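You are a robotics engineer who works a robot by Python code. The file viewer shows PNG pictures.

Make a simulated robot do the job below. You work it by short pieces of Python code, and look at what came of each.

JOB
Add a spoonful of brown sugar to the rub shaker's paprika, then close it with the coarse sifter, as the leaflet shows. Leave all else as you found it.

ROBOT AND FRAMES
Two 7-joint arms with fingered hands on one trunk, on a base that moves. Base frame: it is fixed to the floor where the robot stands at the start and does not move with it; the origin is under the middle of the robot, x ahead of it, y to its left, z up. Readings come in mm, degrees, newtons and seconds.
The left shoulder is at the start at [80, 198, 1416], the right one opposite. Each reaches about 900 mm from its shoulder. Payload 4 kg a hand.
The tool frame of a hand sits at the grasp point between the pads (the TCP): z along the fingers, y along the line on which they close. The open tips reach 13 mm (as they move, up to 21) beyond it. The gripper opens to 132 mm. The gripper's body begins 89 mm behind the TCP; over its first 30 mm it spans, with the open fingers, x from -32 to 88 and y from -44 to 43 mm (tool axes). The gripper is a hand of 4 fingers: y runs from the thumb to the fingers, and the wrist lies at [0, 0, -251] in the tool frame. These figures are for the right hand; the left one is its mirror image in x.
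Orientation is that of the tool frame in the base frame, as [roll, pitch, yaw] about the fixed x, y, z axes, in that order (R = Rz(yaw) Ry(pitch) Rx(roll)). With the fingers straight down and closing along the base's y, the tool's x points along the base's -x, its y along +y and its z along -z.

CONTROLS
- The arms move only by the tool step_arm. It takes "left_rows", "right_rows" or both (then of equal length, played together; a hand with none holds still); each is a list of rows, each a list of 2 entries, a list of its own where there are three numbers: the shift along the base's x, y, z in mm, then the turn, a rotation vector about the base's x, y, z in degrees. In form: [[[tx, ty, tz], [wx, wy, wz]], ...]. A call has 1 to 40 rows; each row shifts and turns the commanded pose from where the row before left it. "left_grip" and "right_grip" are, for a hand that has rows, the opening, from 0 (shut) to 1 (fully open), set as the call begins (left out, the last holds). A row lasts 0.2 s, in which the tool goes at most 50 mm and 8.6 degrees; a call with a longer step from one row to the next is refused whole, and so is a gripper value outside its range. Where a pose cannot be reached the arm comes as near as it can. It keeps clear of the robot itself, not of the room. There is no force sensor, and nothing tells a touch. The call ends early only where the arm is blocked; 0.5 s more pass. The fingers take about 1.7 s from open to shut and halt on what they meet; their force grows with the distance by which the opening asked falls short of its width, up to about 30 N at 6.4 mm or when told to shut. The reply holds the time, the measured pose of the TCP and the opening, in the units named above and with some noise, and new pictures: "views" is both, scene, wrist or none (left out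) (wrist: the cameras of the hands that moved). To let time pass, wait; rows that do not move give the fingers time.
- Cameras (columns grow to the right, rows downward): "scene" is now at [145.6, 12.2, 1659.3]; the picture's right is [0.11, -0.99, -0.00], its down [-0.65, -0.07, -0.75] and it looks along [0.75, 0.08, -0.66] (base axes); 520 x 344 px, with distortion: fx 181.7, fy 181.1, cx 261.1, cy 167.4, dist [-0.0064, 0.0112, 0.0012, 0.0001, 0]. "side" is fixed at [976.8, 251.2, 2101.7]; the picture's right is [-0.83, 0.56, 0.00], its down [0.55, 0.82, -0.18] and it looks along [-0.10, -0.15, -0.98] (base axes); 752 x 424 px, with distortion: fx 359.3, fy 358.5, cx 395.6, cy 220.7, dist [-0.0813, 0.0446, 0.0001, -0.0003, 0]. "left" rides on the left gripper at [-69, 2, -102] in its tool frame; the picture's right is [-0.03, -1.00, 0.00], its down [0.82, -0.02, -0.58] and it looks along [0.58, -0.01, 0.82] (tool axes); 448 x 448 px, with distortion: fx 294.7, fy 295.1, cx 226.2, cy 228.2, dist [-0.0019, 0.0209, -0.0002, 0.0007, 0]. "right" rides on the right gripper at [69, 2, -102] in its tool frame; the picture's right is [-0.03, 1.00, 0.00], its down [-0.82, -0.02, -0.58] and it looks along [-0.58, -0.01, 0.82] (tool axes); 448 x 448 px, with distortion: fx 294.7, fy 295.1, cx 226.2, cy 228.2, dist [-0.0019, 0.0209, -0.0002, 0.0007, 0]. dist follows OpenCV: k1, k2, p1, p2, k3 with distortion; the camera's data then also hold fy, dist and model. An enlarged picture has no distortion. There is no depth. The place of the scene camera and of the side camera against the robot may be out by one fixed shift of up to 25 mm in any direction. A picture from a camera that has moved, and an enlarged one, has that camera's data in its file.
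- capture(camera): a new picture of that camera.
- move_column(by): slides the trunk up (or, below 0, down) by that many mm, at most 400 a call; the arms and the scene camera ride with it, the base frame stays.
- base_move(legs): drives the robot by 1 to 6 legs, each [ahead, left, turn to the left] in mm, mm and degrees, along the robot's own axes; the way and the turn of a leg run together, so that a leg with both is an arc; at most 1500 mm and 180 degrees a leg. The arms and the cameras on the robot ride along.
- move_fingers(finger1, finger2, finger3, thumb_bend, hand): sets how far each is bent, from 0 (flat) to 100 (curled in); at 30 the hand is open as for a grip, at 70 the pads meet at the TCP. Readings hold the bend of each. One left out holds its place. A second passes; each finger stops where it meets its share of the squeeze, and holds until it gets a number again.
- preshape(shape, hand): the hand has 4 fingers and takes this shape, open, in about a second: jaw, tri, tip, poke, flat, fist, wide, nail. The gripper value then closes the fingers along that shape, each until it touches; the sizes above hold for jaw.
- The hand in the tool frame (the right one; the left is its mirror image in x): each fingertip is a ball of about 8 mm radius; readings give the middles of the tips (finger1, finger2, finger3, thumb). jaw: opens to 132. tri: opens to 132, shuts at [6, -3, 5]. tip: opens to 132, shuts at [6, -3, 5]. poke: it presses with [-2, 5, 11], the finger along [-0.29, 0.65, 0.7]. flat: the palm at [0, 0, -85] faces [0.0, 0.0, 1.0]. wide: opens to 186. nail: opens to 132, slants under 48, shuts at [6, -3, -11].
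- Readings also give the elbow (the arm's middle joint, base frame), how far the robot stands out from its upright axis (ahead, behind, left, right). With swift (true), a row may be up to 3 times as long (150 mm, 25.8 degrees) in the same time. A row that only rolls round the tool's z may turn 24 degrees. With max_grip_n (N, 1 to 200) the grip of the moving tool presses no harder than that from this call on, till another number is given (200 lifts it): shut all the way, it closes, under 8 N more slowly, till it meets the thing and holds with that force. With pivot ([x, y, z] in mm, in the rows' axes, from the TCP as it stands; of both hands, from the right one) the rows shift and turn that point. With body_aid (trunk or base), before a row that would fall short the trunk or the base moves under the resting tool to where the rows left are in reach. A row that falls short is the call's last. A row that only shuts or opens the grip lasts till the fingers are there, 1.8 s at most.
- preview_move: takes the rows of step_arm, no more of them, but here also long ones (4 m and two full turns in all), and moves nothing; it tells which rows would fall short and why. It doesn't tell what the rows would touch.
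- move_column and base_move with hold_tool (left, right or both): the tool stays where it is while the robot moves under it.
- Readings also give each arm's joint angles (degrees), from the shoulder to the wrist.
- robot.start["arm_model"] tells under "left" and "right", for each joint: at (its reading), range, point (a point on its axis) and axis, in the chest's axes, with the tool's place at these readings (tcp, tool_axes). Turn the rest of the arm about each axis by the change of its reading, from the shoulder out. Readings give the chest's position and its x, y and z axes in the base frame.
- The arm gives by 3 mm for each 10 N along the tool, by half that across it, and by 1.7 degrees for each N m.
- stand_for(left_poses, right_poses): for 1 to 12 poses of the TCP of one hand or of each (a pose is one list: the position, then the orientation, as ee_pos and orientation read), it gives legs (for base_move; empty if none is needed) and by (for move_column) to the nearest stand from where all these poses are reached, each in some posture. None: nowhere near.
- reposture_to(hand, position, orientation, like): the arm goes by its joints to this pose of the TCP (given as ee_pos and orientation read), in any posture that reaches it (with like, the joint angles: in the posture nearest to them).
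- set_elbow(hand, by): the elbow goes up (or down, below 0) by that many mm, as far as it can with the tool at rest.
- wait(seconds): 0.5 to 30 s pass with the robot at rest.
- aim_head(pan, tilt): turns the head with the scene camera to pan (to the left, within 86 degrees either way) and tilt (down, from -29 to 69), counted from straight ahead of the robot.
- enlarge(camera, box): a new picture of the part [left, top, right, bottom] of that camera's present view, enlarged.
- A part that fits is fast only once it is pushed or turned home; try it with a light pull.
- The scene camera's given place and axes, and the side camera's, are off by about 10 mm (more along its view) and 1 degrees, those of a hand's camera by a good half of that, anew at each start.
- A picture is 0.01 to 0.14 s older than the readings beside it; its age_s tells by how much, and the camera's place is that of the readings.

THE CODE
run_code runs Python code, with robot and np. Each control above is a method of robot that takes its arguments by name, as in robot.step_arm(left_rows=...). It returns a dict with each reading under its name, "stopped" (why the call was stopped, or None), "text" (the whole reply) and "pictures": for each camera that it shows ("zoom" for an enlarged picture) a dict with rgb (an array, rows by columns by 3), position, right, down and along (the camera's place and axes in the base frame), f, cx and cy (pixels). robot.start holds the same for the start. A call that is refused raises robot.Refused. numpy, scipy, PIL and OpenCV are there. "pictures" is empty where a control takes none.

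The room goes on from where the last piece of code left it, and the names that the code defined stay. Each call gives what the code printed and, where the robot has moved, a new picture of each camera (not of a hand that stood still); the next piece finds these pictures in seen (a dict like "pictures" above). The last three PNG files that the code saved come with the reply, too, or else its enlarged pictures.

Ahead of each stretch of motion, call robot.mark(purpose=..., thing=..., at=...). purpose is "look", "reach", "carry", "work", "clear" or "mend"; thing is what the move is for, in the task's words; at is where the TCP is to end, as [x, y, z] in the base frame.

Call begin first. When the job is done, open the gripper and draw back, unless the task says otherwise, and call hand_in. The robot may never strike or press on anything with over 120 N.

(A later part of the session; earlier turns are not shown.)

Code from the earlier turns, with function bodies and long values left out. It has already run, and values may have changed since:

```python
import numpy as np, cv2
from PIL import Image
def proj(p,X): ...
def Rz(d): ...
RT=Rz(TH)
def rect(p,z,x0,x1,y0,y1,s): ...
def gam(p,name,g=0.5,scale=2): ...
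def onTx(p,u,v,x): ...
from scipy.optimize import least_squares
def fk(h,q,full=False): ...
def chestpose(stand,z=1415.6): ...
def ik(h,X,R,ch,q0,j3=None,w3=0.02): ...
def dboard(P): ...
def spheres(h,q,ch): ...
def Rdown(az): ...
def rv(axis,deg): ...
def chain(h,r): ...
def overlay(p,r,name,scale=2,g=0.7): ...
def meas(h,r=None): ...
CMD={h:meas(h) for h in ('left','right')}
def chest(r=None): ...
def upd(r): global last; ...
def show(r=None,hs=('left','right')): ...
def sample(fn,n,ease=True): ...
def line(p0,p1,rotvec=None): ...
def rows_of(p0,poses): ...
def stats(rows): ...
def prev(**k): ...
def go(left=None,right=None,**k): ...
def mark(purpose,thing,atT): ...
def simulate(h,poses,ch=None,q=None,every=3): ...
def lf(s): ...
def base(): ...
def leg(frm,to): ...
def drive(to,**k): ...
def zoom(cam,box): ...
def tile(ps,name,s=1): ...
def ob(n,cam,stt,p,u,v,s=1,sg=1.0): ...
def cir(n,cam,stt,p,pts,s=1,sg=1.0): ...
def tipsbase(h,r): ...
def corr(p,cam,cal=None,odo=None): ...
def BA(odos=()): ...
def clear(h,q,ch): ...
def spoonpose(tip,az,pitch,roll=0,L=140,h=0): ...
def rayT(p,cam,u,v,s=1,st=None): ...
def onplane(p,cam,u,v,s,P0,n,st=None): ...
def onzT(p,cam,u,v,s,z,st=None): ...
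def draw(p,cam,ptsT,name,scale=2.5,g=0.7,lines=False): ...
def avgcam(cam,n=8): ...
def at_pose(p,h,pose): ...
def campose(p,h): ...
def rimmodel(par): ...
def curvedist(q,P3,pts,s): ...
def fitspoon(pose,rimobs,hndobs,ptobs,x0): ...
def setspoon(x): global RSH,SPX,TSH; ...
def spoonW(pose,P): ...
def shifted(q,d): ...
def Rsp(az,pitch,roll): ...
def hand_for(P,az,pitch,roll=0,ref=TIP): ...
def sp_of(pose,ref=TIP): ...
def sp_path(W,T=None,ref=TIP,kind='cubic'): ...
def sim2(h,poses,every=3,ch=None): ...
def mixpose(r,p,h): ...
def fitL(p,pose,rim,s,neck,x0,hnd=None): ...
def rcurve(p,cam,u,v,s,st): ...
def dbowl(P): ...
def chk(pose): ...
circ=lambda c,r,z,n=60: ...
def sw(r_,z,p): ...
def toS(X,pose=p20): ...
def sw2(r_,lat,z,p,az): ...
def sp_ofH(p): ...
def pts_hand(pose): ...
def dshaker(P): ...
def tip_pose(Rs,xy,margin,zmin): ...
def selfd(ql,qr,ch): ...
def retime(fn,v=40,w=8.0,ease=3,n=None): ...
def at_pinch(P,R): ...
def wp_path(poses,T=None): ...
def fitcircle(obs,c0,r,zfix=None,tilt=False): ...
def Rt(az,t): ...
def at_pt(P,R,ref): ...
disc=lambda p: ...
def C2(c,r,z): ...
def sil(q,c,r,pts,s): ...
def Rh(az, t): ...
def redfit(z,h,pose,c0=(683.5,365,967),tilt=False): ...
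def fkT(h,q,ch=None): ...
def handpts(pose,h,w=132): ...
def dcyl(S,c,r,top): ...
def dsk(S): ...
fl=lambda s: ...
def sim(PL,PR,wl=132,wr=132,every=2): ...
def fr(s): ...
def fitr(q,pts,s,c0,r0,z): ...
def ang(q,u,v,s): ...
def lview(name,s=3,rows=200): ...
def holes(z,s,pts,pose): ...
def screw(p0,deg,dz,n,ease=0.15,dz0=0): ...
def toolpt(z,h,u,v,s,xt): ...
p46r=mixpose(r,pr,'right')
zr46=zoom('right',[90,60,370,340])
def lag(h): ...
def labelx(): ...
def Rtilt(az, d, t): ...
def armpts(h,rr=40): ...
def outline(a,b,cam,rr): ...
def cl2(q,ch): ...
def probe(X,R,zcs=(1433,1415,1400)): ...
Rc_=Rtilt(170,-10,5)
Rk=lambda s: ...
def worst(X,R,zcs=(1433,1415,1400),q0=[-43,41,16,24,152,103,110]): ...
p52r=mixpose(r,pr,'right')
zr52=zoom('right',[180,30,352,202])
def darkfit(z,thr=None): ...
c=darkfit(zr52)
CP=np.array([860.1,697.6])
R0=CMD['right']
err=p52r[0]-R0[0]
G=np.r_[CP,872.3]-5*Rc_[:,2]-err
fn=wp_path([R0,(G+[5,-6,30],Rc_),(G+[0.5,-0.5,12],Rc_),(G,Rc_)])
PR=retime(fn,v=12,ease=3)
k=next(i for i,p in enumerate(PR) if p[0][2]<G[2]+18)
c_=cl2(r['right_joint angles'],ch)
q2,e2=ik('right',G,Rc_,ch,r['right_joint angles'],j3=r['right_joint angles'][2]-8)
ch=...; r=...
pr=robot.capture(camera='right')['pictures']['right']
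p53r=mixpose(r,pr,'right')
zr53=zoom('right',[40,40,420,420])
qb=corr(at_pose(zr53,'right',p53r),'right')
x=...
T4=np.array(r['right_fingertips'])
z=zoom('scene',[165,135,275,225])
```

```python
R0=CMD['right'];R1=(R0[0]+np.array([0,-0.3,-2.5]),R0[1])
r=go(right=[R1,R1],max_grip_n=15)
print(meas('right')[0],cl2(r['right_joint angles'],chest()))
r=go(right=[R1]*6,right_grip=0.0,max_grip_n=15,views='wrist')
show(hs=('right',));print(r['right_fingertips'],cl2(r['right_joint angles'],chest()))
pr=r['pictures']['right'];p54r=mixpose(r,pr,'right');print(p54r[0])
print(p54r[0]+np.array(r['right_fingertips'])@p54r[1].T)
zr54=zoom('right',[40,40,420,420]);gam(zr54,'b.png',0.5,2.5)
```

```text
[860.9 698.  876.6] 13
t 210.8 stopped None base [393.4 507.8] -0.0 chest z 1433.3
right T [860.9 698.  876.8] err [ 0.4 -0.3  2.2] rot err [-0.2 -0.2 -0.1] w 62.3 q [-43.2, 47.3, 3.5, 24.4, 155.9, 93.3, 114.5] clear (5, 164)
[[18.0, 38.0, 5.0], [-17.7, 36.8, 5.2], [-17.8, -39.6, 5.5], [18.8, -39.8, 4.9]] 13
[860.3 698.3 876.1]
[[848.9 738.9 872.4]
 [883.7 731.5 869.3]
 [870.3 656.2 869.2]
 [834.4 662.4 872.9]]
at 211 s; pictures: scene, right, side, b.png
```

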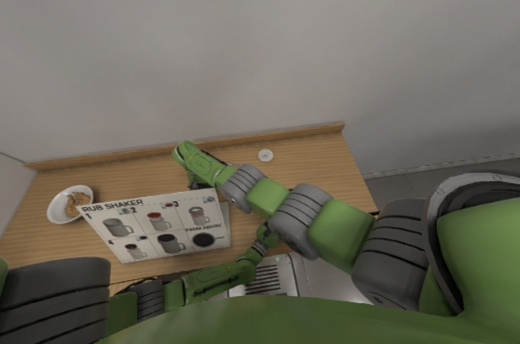

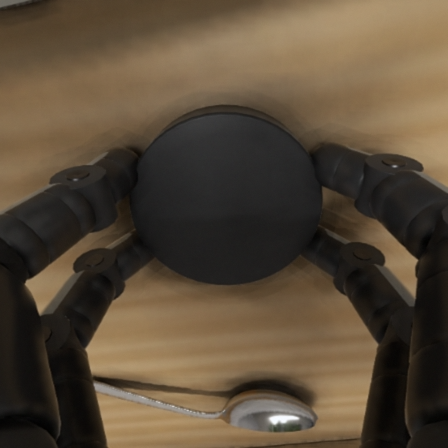

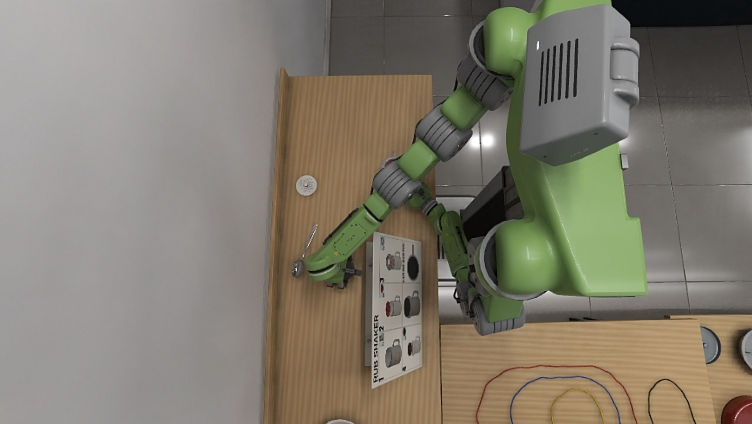

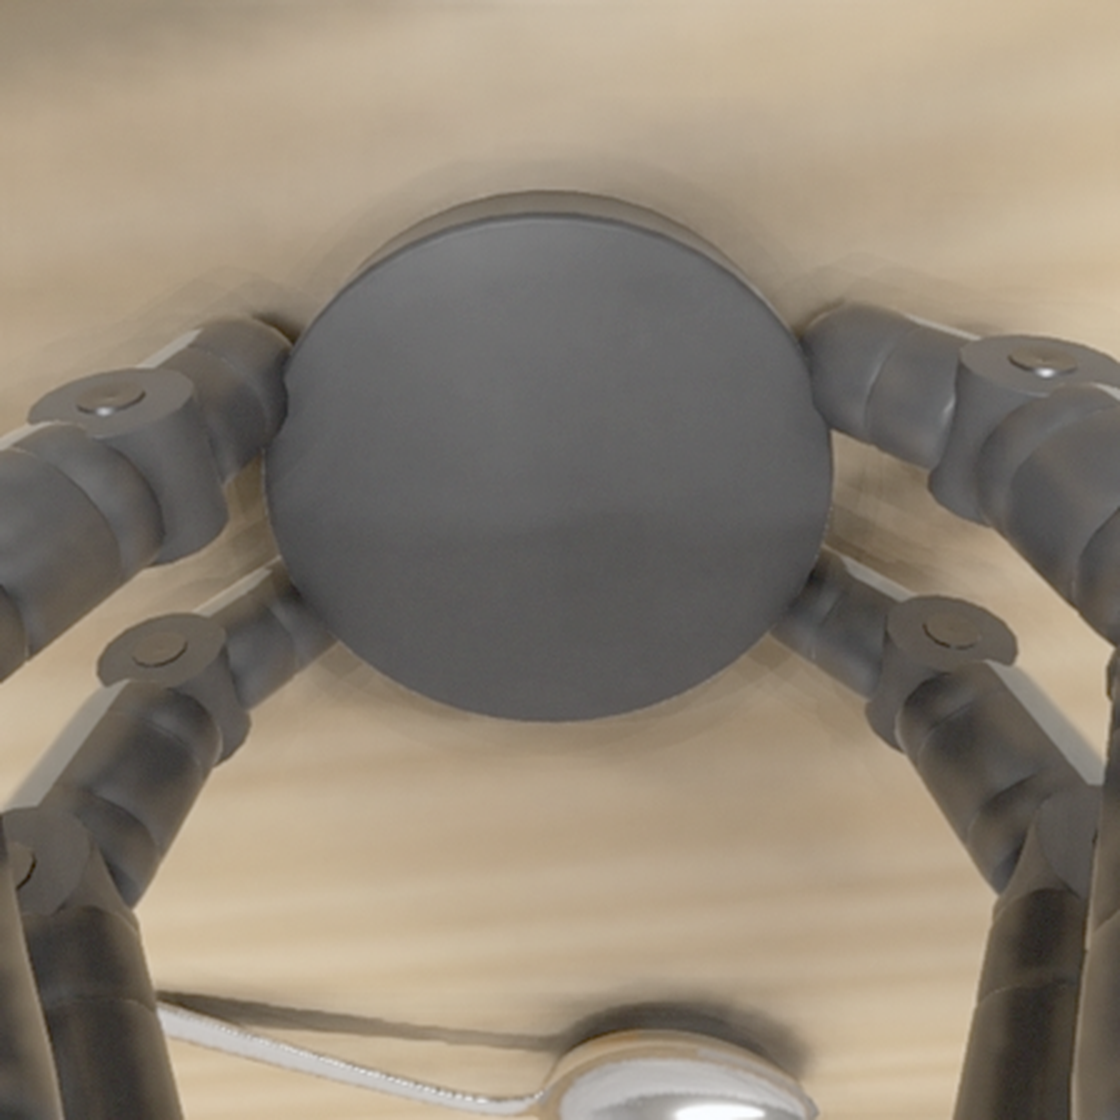

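```python
capp=[(548,213),(265,462),(833,458),(550,721),(400,680),(700,677),(325,305),(770,298)]
qb=corr(at_pose(zr54,'right',p54r),'right')
x=fitcircle([(qb,capp,2.5)],[860,700,874],37.9);KT=(x[:3]-p54r[0])@p54r[1];print('tool',KT)
R0=CMD['right'];Rp=Rz(55)@Rc_
Rk=lambda s:Rz(55*s)@Rc_
SKr=np.array([682.4,367.3])
tgt=np.r_[SKr,1002.5]-Rp@KT-np.array([0.3,0,1.0])
W=[R0,(R0[0]+[3,-3,18],Rc_),(np.array([880,672,935.]),Rc_),(np.array([885,600,968.]),Rk(.15)),(np.array([830,490,1008.]),Rk(.55)),(np.array([730,398,1026.]),Rk(.92)),(tgt+[6,4,14],Rp),(tgt,Rp)]
PR=retime(wp_path(W),v=30,w=7.5,ease=5)
L0=CMD['left'];L1=(L0[0]+[0,0,-2.5],L0[1]);PL=sample(line(L0,L1),len(PR))
sim(None,PR,70,70,every=1)
for X,R in PR[:6]: print(np.round(X),worst(X,R,(1433,1420)))
prev(left=PL,right=PR)
```

```text
[859.6 697.  874.4   0.    0. ] res [ 0.6 -0.1  0.  -0.2  0.   0.5 -0.2 -0.5]
tool [ 0.3 -1.3  1.7]
0 L [681. 372. 905.] [-78, -40, 42, 50, 39, 51, 37] 0 64 -8 R [861. 698. 877.] [-43, 47, 9, 17, 157, 90, 115] 0 10 102 262 (188, 33) 218
1 L [681. 372. 905.] [-78, -40, 42, 50, 39, 51, 37] 0 64 -8 R [862. 697. 886.] [-43, 44, 12, 20, 156, 94, 114] 0 11 99 262 (184, 33) 218
2 L [681. 372. 905.] [-78, -40, 42, 50, 39, 51, 37] 0 64 -8 R [865. 693. 899.] [-42, 41, 15, 23, 154, 99, 111] 0 15 95 261 (181, 33) 218
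3 L [681. 372. 905.] [-78, -40, 42, 50, 39, 51, 37] 0 64 -8 R [872. 686. 917.] [-41, 38, 19, 27, 151, 105, 108] 0 24 92 257 (178, 33) 218
4 L [681. 372. 905.] [-78, -40, 42, 50, 39, 51, 37] 0 64 -8 R [881. 671. 936.] [-40, 34, 23, 31, 148, 111, 103] 0 35 90 250 (173, 33) 217
5 L [681. 372. 905.] [-78, -40, 42, 50, 39, 51, 37] 0 64 -8 R [887. 648. 952.] [-37, 30, 27, 35, 144, 118, 95] 0 48 87 238 (164, 33) 211
6 L [681. 372. 905.] [-78, -40, 42, 50, 39, 51, 37] 0 64 -8 R [888. 621. 962.] [-35, 24, 32, 40, 140, 124, 86] 0 59 83 221 (152, 33) 198
7 L [681. 372. 905.] [-78, -40, 42, 50, 39, 51, 37] 0 64 -8 R [884. 594. 970.] [-33, 18, 36, 44, 136, 130, 77] 0 68 77 203 (141, 33) 182
8 L [681. 372. 905.] [-78, -40, 42, 50, 39, 51, 37] 0 64 -8 R [876. 567. 979.] [-31, 12, 41, 49, 131, 136, 67] 0 66 69 185 (133, 33) 168
9 L [681. 372. 905.] [-78, -40, 42, 50, 39, 51, 37] 0 64 -8 R [865. 543. 988.] [-30, 6, 46, 54, 126, 143, 55] 0 72 71 165 (127, 33) 155
10 L [681. 372. 905.] [-78, -40, 42, 50, 39, 51, 37] 0 64 -8 R [851. 519. 998.] [-28, 0, 50, 58, 120, 149, 44] 0 86 83 144 (125, 33) 141
11 L [681. 372. 905.] [-78, -40, 42, 50, 39, 51, 37] 0 64 -8 R [ 835.  497. 1006.] [-27, -6, 54, 62, 114, 156, 32] 0 100 94 124 (126, 33) 128
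12 L [681. 372. 905.] [-78, -40, 42, 50, 39, 51, 37] 0 64 -8 R [ 818.  475. 1012.] [-25, -13, 59, 67, 108, 162, 20] 0 104 92 105 (126, 33) 114
13 L [681. 372. 905.] [-78, -40, 42, 50, 39, 51, 37] 0 64 -8 R [ 799.  454. 1016.] [-24, -21, 66, 68, 107, 162, 13] 0 112 100 86 (132, 33) 94
14 L [681. 372. 905.] [-78, -40, 42, 50, 39, 51, 37] 0 64 -8 R [ 778.  434. 1019.] [-22, -29, 71, 71, 107, 162, 7] 0 122 106 70 (117, 33) 79
15 L [681. 372. 905.] [-78, -40, 42, 50, 39, 51, 37] 0 64 -8 R [ 756.  416. 1022.] [-21, -37, 74, 76, 106, 162, 2] 0 134 116 54 (99, 33) 72
16 L [681. 372. 905.] [-78, -40, 42, 50, 39, 51, 37] 0 64 -8 R [ 733.  400. 1026.] [-20, -45, 76, 81, 106, 162, -3] 0 148 130 45 (84, 33) 55
17 L [681. 372. 905.] [-78, -40, 42, 50, 39, 51, 37] 0 64 -8 R [ 711.  386. 1028.] [-19, -52, 78, 86, 107, 160, -4] 0 163 145 44 (73, 33) 46
18 L [681. 372. 905.] [-78, -40, 42, 50, 39, 51, 37] 0 64 -8 R [ 694.  376. 1024.] [-19, -59, 80, 88, 114, 152, 0] 0 174 158 40 (63, 33) 41
19 L [681. 372. 905.] [-78, -40, 42, 50, 39, 51, 37] 0 64 -8 R [ 686.  371. 1014.] [-18, -62, 81, 89, 119, 146, 4] 0 179 164 29 (54, 33) 33
20 L [681. 372. 905.] [-78, -40, 42, 50, 39, 51, 37] 0 64 -8 R [ 682.  369. 1006.] [-18, -63, 80, 88, 122, 142, 6] 0 181 166 21 (49, 33) 30
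21 L [681. 372. 905.] [-78, -40, 42, 50, 39, 51, 37] 0 64 -8 R [ 681.  369. 1003.] [-18, -63, 80, 88, 123, 141, 7] 0 182 166 18 (47, 33) 28
[861. 698. 877.] [[10, 9, 9, 19, 30], [1, -1, 0, 9, 26]]
[862. 697. 886.] [[11, 9, 10, 20, 36], [3, 1, 3, 11, 29]]
[865. 693. 899.] [[15, 13, 15, 24, 42], [8, 6, 8, 17, 37]]
[872. 686. 917.] [[21, 19, 22, 31, 53], [14, 13, 16, 25, 48]]
[881. 671. 936.] [[29, 29, 32, 41, 63], [23, 23, 27, 35, 54]]
[887. 648. 952.] [[40, 41, 44, 53, 69], [36, 36, 40, 48, 63]]
[(22, np.float64(0.1), np.float64(0.0)), (22, np.float64(28.7), np.float64(5.0))]
every row is in reach
left fingertips at the last pose, as now bent (base frame): [[815.0, -63.0, 924.0], [814.0, -60.0, 888.0], [732.0, -77.0, 888.0], [733.0, -80.0, 925.0]]
right fingertips at the last pose, as now bent (base frame): [[746.0, -35.0, 1000.0], [782.0, -29.0, 997.0], [797.0, -104.0, 997.0], [761.0, -111.0, 1001.0]]
at 211 s; pictures: scene, side
```

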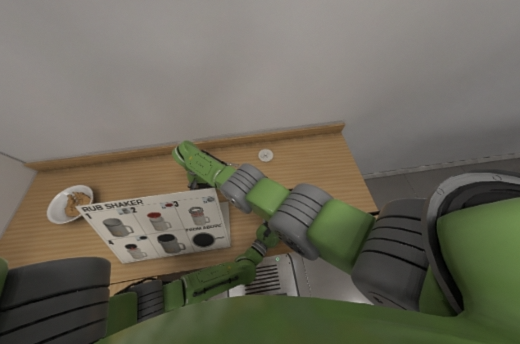

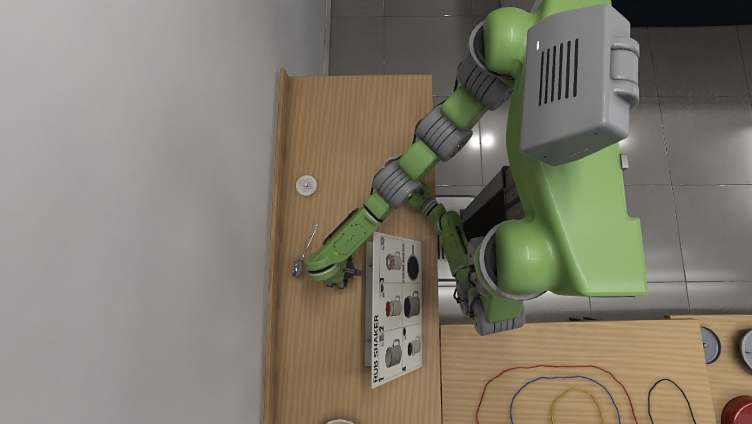

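```python
W=[R0,(R0[0]+[4,-4,18],Rc_),(np.array([881,670,932.]),Rc_),(np.array([885,598,955.]),Rk(.15)),(np.array([828,488,988.]),Rk(.55)),(np.array([735,402,1013.]),Rk(.92)),(tgt+[10,7,7],Rp),(tgt,Rp)]
PR=retime(wp_path(W),v=30,w=7.5,ease=5)
print([np.round(p[0]).tolist() for p in PR])
t=robot.preview_move(right_rows=rows_of(R0,PR))['text'];print(t[:100])
assert t.startswith('every row')
mark('carry','cap',np.r_[tgt[:2],985])
r=go(right=PR,views='both')
show();print(r['right_fingertips'])
pr=r['pictures']['right'];p55r=mixpose(r,pr,'right');print(p55r[0])
zr55=zoom('right',[90,60,370,340]);gam(zr55,'b.png',0.6,2.5)
z=zoom('side',[365,150,425,210]);gam(z,'a.png',0.7,2)
```

```text
[[861.0, 698.0, 877.0], [863.0, 696.0, 886.0], [867.0, 692.0, 900.0], [874.0, 683.0, 917.0], [883.0, 666.0, 935.0], [888.0, 640.0, 948.0], [887.0, 611.0, 953.0], [881.0, 583.0, 958.0], [872.0, 556.0, 964.0], [859.0, 531.0, 972.0], [843.0, 507.0, 981.0], [825.0, 485.0, 989.0], [807.0, 463.0, 996.0], [787.0, 442.0, 1002.0], [765.0, 423.0, 1007.0], [741.0, 406.0, 1012.0], [719.0, 392.0, 1015.0], [701.0, 382.0, 1014.0], [690.0, 374.0, 1009.0], [683.0, 370.0, 1005.0], [681.0, 369.0, 1003.0]]
every row is in reach
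right fingertips at the last pose, as now bent (base frame): [[746.0, -35.0, 1
t 216.2 stopped None base [393.4 507.8] -0.0 chest z 1429.5
left T [679.1 369.6 910.7] err [-1.7 -2.   5.7] rot err [ 0.   0.1 -0.2] w 66.8 q [-78.8, -38.2, 35.0, 60.6, 43.3, 48.6, 32.8] clear (69, 405)
right T [ 681.5  369.8 1003.8] err [0.1 1.2 0.7] rot err [-0.1  0.  -0.1] w 61.9 q [-18.5, -62.1, 79.2, 89.6, 119.9, 144.7, 5.2] clear (180, 349)
[[18.1, 37.2, 4.9], [-17.5, 36.1, 5.5], [-17.8, -39.6, 5.5], [18.8, -39.8, 4.9]]
[ 681.2  368.9 1003.6]
at 216 s; pictures: scene, right, side, b.png, a.png
```

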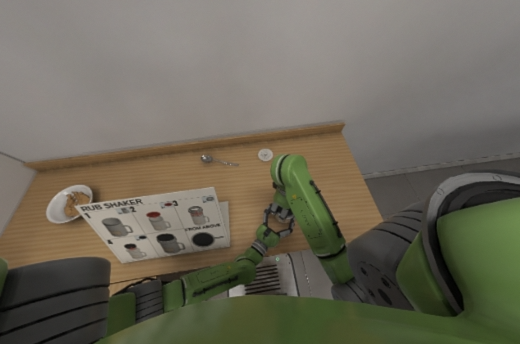

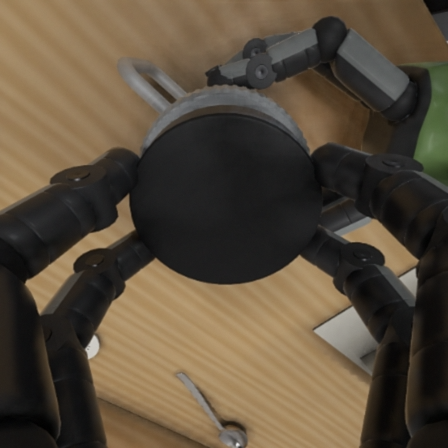

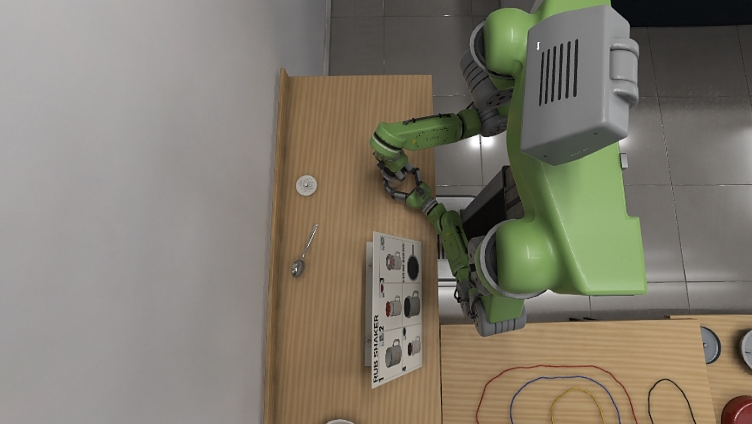

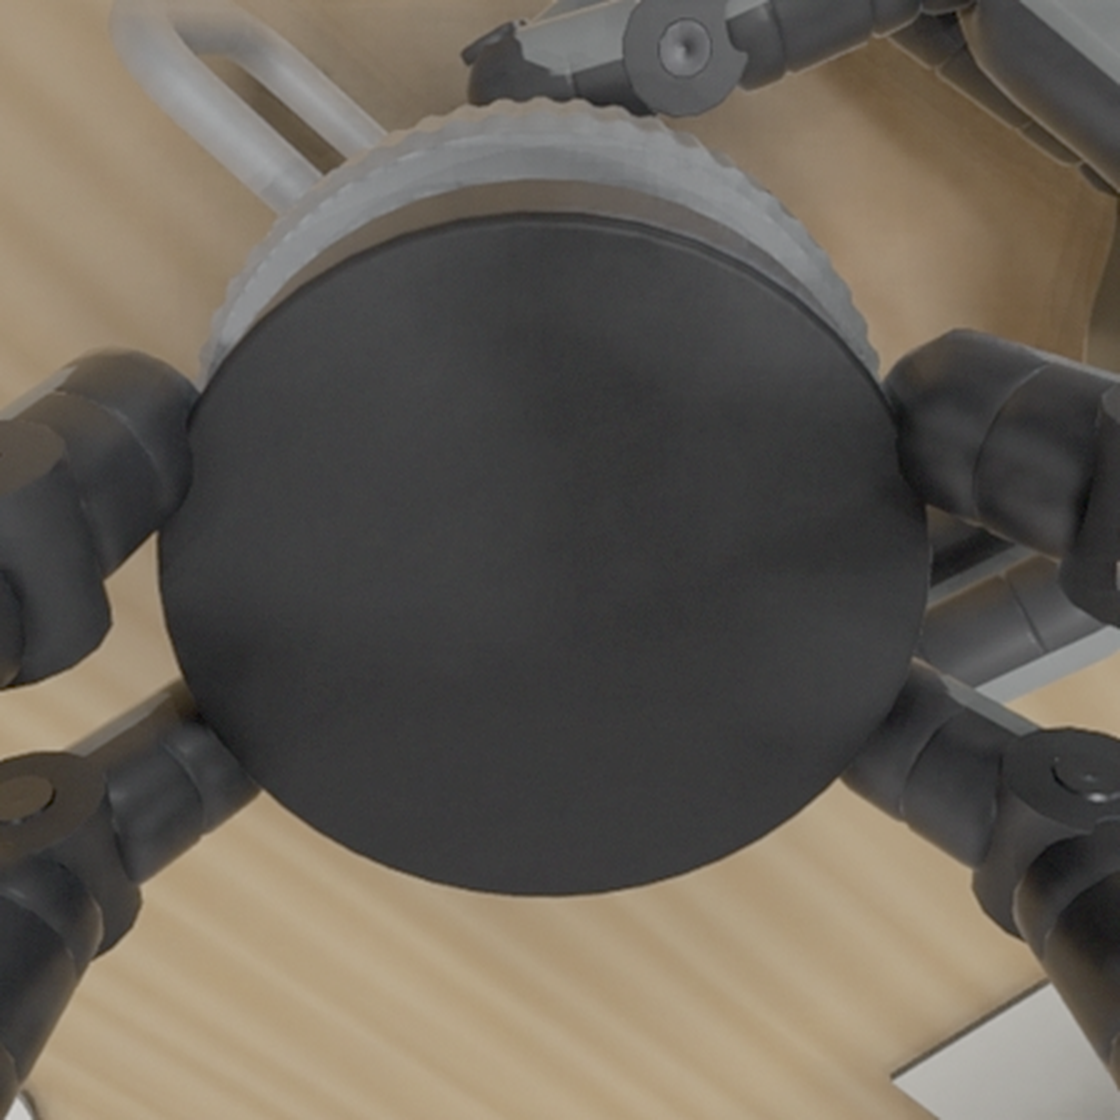

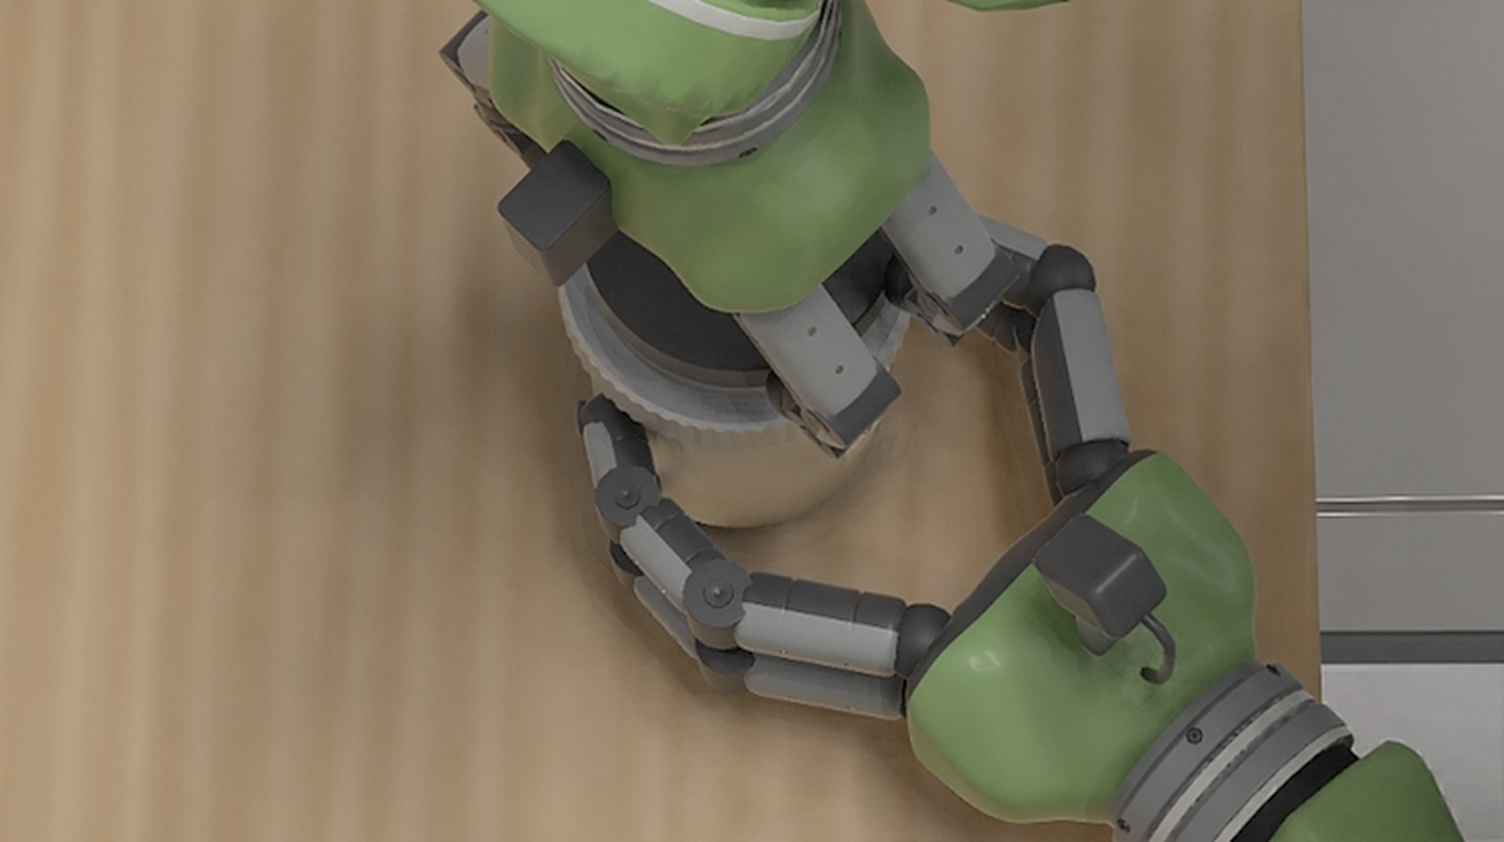

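```python
from scipy.spatial import ConvexHull
def hulld(q,P3,pts,s):
    uv=(proj(q,P3@RT.T)+.5)*s-.5;H=ConvexHull(uv);pts=np.array(pts,float)
    return (pts@H.equations[:,:2].T+H.equations[:,2]).max(1)/s/q['f']*np.linalg.norm(P3.mean(0)@RT.T-q['position'])
def outl(z,s,roi,pred):
    pass
def collarfit(q,pts,s,ztop,free=False):
    def f(x):
        zt=ztop+(x[2] if free else 0)
        return np.r_[hulld(q,np.vstack([circ(x[:2],43.5,zt-11.7,90),circ(x[:2],43.5,zt-27.0,90)]),pts,s),0.01*x[2]]
    o=least_squares(f,[682,367,0.]);print('collar',o.x,o.fun[:-1]);return o.x
def capfit(q,pts,s,z0):
    def f(x): return hulld(q,np.vstack([circ(x[:2],37.9,x[2],90),circ(x[:2],37.9,x[2]-13.2,90)]),pts,s)
    o=least_squares(f,[682,367,z0]);print('cap',o.x,o.fun);return o.x
qb=corr(at_pose(zr55,'right',p55r),'right')
xk=capfit(qb,[(540,179),(158,545),(931,560),(545,897),(350,843),(740,846),(260,300),(820,295),(400,207),(690,208)],2.5,1002)
print((xk-p55r[0])@p55r[1])
zz=zoom('right',[130,75,320,175]);gam(zz,'a.png',0.6,2)
print(zz['rgb'].shape)
```

```text
cap [ 681.7  367.3 1002.2] [-0.4  0.1  0.2  0.2 -0.4 -0.1  0.6  0.3 -0.3 -0.3]
[ 0.7 -1.4  1.4]
(448, 448, 3)
at 216 s; pictures: a.png
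```

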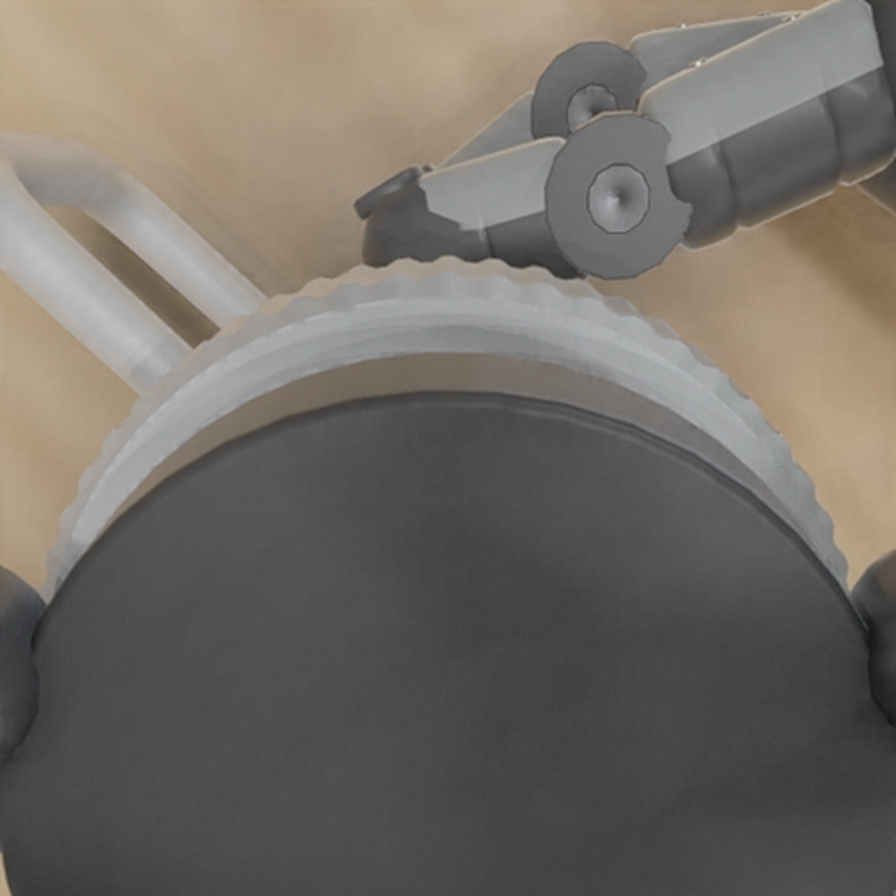

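```python
q6=corr(at_pose(zr46,'right',p46r),'right')
x6=fitcircle([(q6,[(540,386),(187,660),(891,650),(545,948)],2.5)],[682,367,984],30.8)
print('check',hulld(q6,np.vstack([circ(x6[:2],43.5,x6[2]-11.7,90),circ(x6[:2],43.5,x6[2]-27,90)]),[(545,127),(84,545),(996,530),(92,470),(988,470),(445,132)],2.5))
P=circ(x6[:2],43.5,x6[2]-11.7,120);print(curvedist(q6,np.vstack([P,P[:1]]),[(540,170),(483,175),(595,172)],2.5))
qz=corr(at_pose(zz,'right',p55r),'right')
kp=[(452,256),(405,258),(492,258),(360,265),(538,266),(310,281),(628,298),(668,320),(705,348),(740,380),(778,425),(808,470),(831,515),(846,555),(52,560),(62,515),(82,474),(105,437),(218,330)]
for zt in(980.5,983): xc=collarfit(qz,kp,2,zt);print(zt,xc[:2]-xk[:2])
xc=collarfit(qz,kp,2,980.5,True);print(xc[:2]-xk[:2])
xk2=capfit(qz,[(450,352),(300,380),(600,378),(450,352),(100,532),(800,528)],2,1002)
zl55=lview('a.png',2.0,448)
```

```text
[682.5 367.4 983.9   0.    0. ] res [ 0.1 -0.1 -0.1  0.1]
check [-0.4 -0.4 -0.3 -0.1 -0.1  0.1]
[0.5 0.7 0.4]
collar [683.3 368.    0. ] [-0.1 -0.1 -0.1 -0.  -0.1 -0.1  0.   0.2  0.2  0.3 -0.  -0.1 -0.2 -0.1
 -0.5  0.1  0.2  0.2  0. ]
980.5 [1.6 0.7]
collar [683.3 368.    0. ] [ 0.1  0.1  0.1  0.2  0.1  0.1  0.1  0.2  0.2  0.2 -0.1 -0.4 -0.5 -0.6
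 -0.9 -0.2 -0.1  0.1  0.1]
983 [1.6 0.7]
collar [683.3 368.   -0.4] [-0.2 -0.1 -0.1 -0.  -0.1 -0.1  0.   0.2  0.2  0.3  0.  -0.1 -0.1 -0.1
 -0.4  0.2  0.2  0.3  0. ]
[1.6 0.7]
cap [ 682.   367.7 1001. ] [ 0. -0. -0.  0.  0.  0.]
at 216 s; pictures: a.png
```

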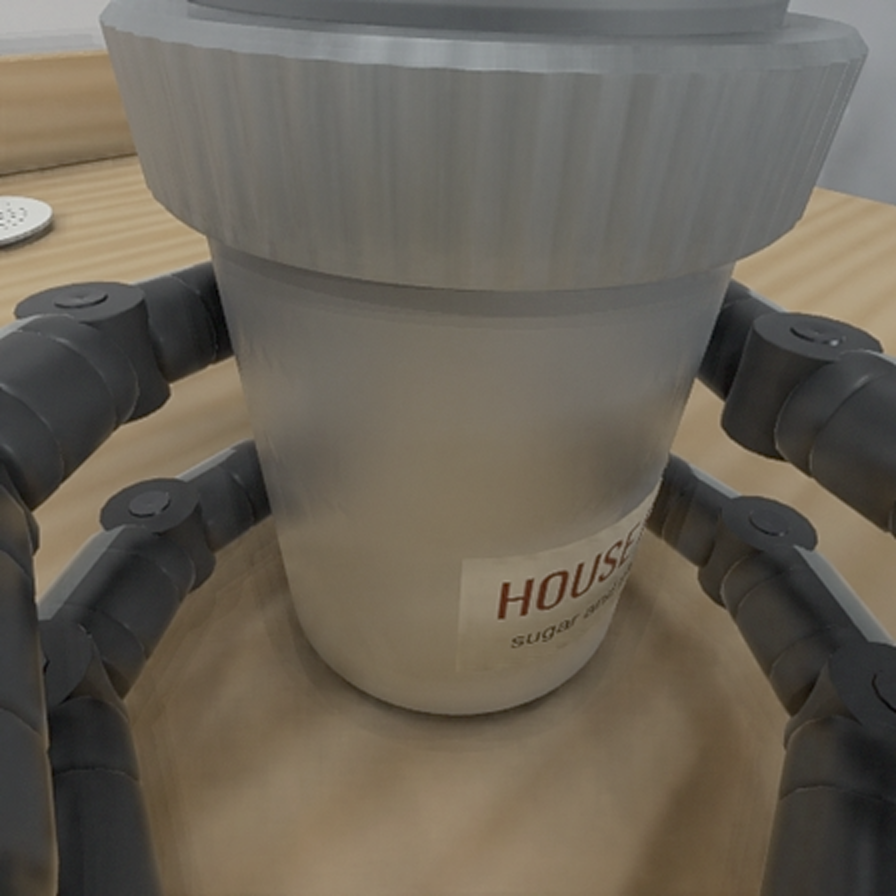

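```python
R0=CMD['right'];R1=(R0[0]+np.array([1.2,0.3,-7.0]),R0[1])
r=go(right=sample(line(R0,R1),3,0.34),views='wrist')
show(hs=('right',))
pr=r['pictures']['right'];p56r=mixpose(r,pr,'right');print(p56r[0])
zz2=zoom('right',[130,75,320,175]);gam(zz2,'a.png',0.6,2)
```

```text
t 217.3 stopped None base [393.4 507.8] -0.0 chest z 1429.5
right T [682.9 370.  998.2] err [0.3 1.2 2.1] rot err [-0.1  0.  -0.1] w 61.9 q [-18.5, -60.9, 77.7, 89.4, 120.7, 143.6, 6.1] clear (180, 348)
[683.1 369.4 998.1]
at 217 s; pictures: scene, right, side, a.png
```

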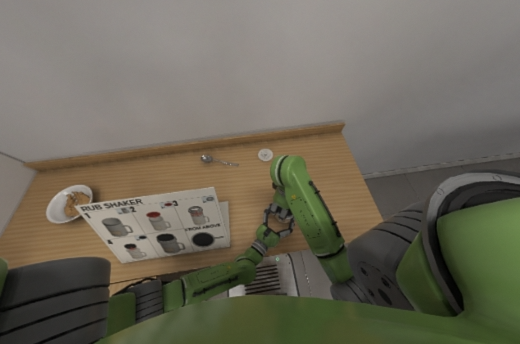

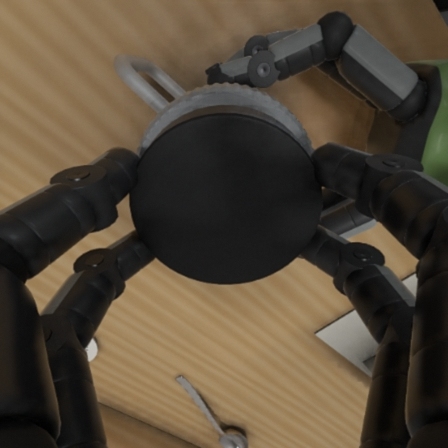

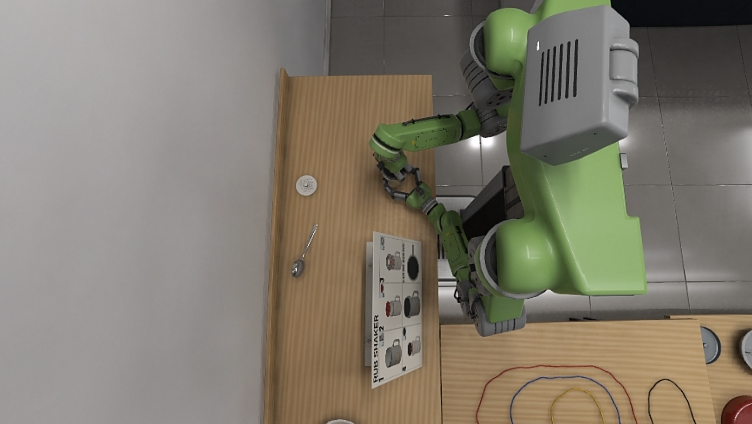

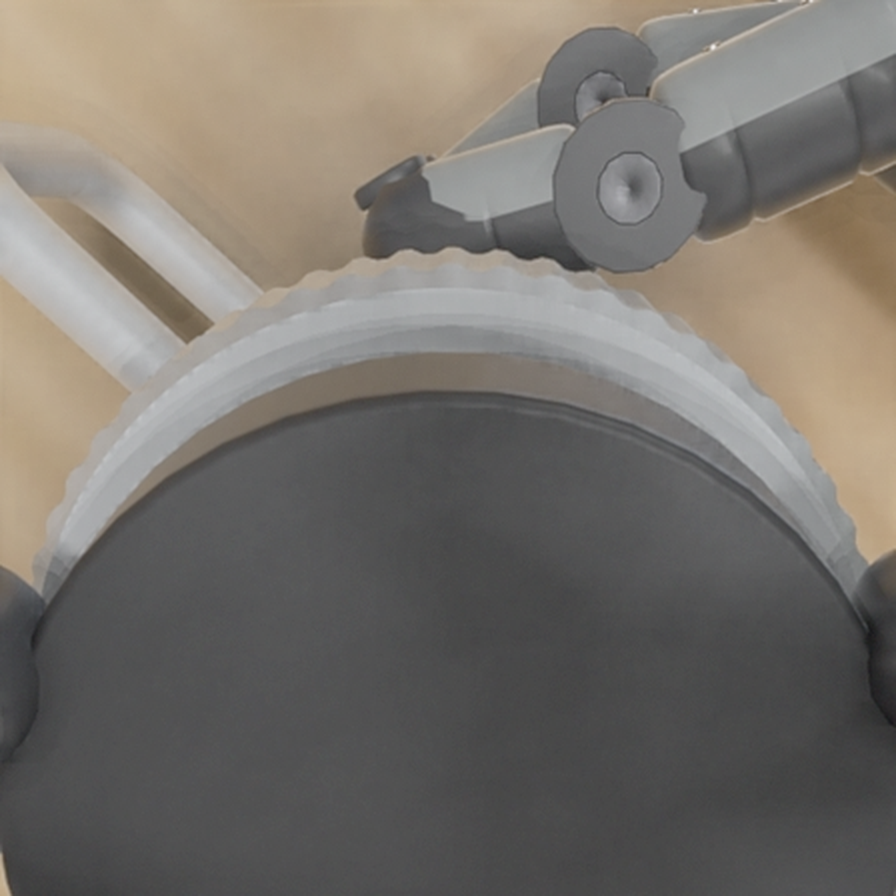

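```python
qz=corr(at_pose(zz2,'right',p56r),'right')
kp=[(454,247),(408,249),(497,250),(362,256),(545,258),(316,270),(640,293),(680,316),(755,378),(797,427),(829,475),(853,520),(37,556),(51,512),(71,468),(97,430),(232,313)]
xc=collarfit(qz,kp,2,980.3)
xk=p56r[0]+p56r[1]@np.array([0.5,-1.35,1.9]);print(xk,xc[:2]-xk[:2])
xk2=capfit(qz,[(450,352),(300,380),(600,378),(450,352),(100,532),(800,528)],2,996);print(xc[:2]-xk2[:2])
```

```text
collar [684.1 367.9   0. ] [-0.1 -0.1 -0.1 -0.  -0.1 -0.1  0.   0.1  0.2 -0.   0.   0.2 -0.1  0.1
  0.3  0.3 -0.3]
[683.5 368.  996.3] [ 0.6 -0.1]
cap [683.8 368.1 995.6] [ 0. -0. -0.  0.  0. -0.]
[ 0.3 -0.3]
at 217 s; pictures: none, as the robot has not moved
```

```python
R0=CMD['right'];R1=(R0[0]+np.array([0.1,-0.3,-11.0]),R0[1])
mark('work','cap',meas('right')[0]+[0,0,-13])
r=go(right=sample(line(R0,R1),5,0.2),views='wrist')
show();print(r['right_fingertips'])
pr=r['pictures']['right'];p57r=mixpose(r,pr,'right');print(p57r[0])
zr57=zoom('right',[90,60,370,340]);gam(zr57,'b.png',0.6,2.5)
zl57=lview('a.png',3,150)
```

```text
t 218.8 stopped None base [393.4 507.8] -0.0 chest z 1429.5
left T [678.1 370.4 909.2] err [-2.7 -1.3  4.2] rot err [ 0.1  0.2 -0.1] w 66.8 q [-78.8, -38.1, 34.9, 60.5, 43.3, 48.6, 32.9] clear (68, 405)
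right T [682.1 369.9 985.7] err [-0.6  1.4  0.6] rot err [-0.1 -0.1 -0.1] w 61.9 q [-18.5, -59.3, 74.7, 89.9, 122.4, 141.5, 7.8] clear (179, 348)
[[18.1, 37.2, 4.9], [-17.5, 36.1, 5.5], [-17.8, -39.6, 5.5], [18.8, -39.8, 4.9]]
[682.1 370.1 985.6]
at 219 s; pictures: scene, right, side, b.png, a.png
```

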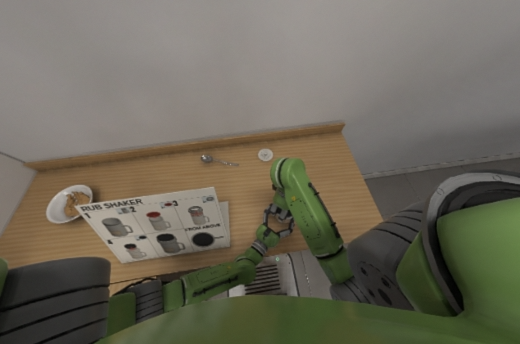

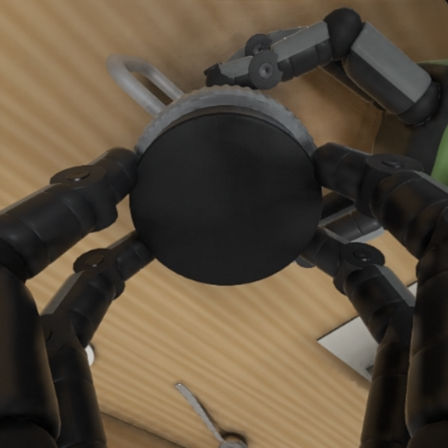

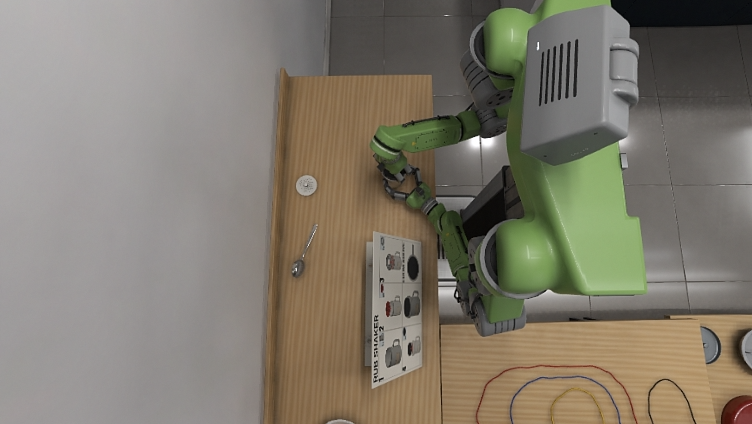

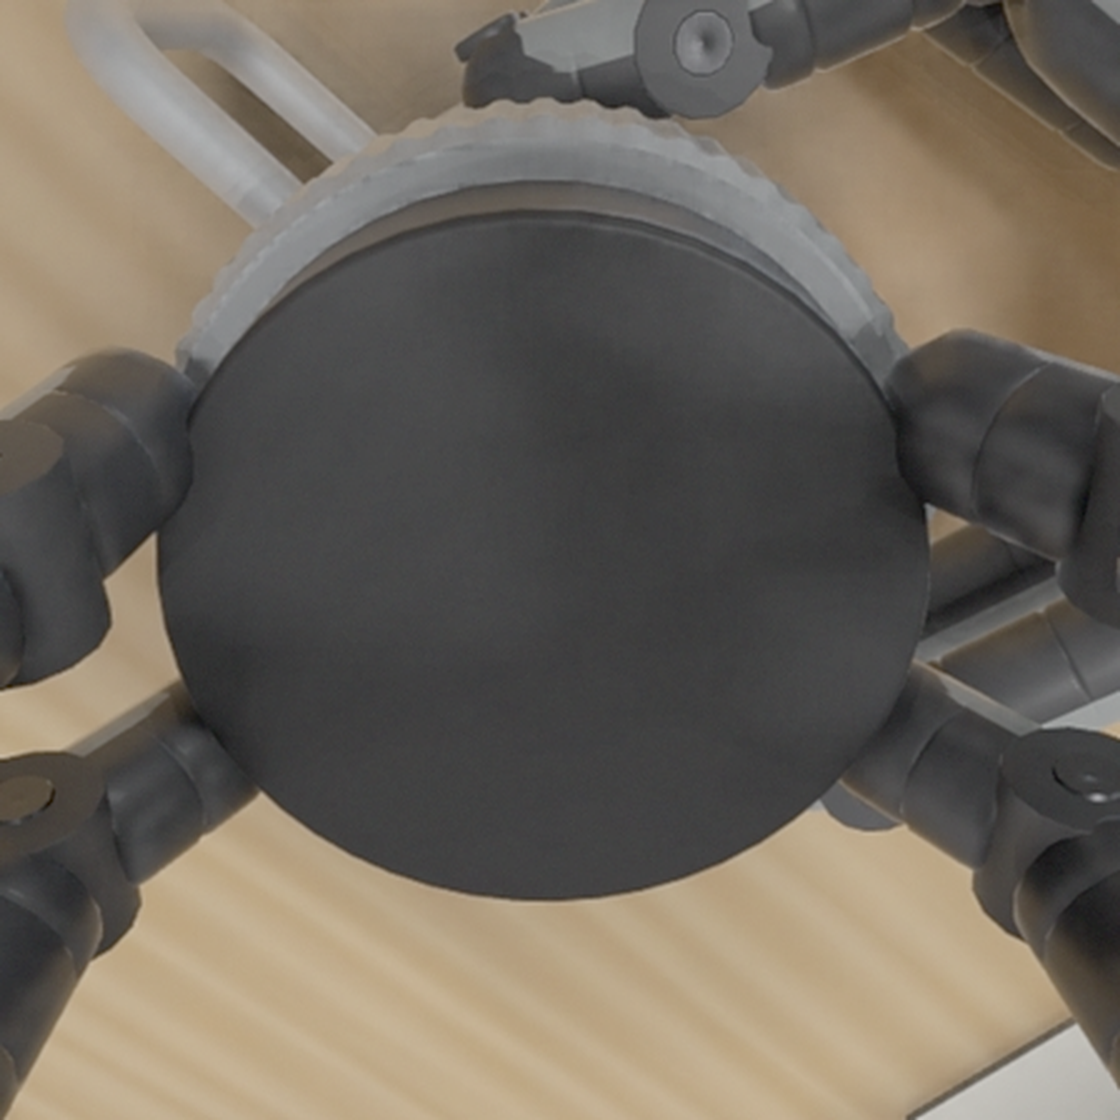

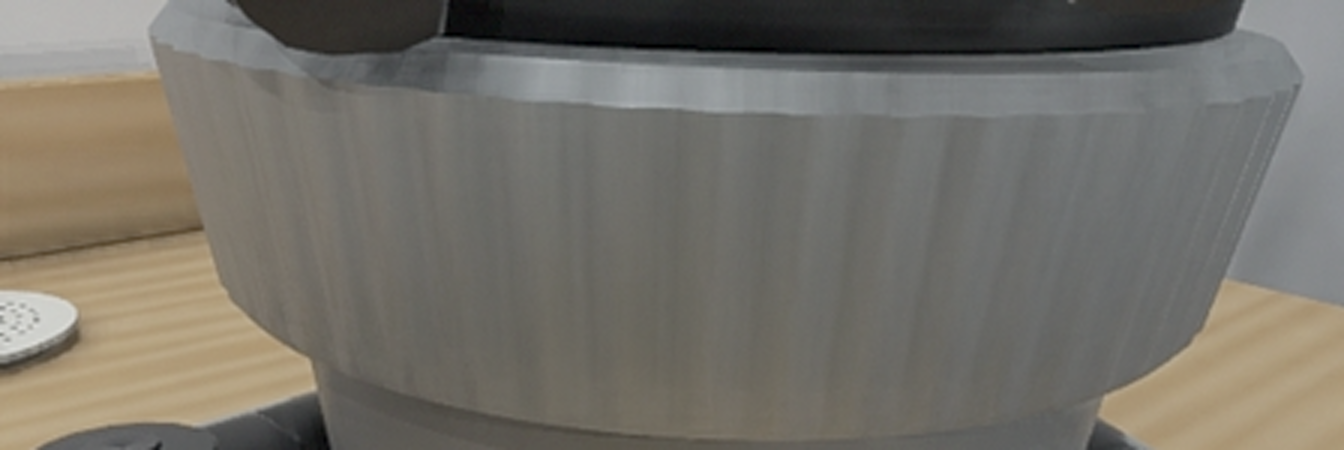

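```python
zg0=zoom('left',[200,0,440,60]);
RS=CMD['right'];R1=(RS[0]+np.array([0,0,-4.5]),RS[1])
r=go(right=sample(line(RS,R1),3,False),views='wrist')
show();print(r['right_fingertips'])
zg1=zoom('left',[200,0,440,60])
def strip(zs,name,g=0.55,s=3,rows=110):
    Image.fromarray(np.vstack([cv2.resize((255*(z['rgb'][:rows]/255.)**g).astype(np.uint8),None,fx=s,fy=s,interpolation=cv2.INTER_CUBIC) for z in zs])).save(name)
strip([zg0,zg1],'a.png')
zr58=zoom('right',[90,60,370,340]);gam(zr58,'b.png',0.6,2.5)
```

```text
t 219.9 stopped None base [393.4 507.8] -0.0 chest z 1429.6
left T [678.8 370.9 910.3] err [-2.  -0.8  5.3] rot err [0.  0.4 0. ] w 66.8 q [-78.8, -38.0, 34.7, 60.4, 43.1, 48.6, 33.2] clear (68, 406)
right T [683.1 368.9 985.3] err [0.3 0.4 4.7] rot err [ 0.  -0.3 -0.1] w 61.9 q [-18.5, -59.0, 74.1, 90.2, 122.8, 141.1, 8.1] clear (178, 349)
[[18.1, 37.2, 4.9], [-17.5, 36.1, 5.5], [-17.8, -39.6, 5.5], [18.8, -39.8, 4.9]]
at 220 s; pictures: scene, side, a.png, b.png
```

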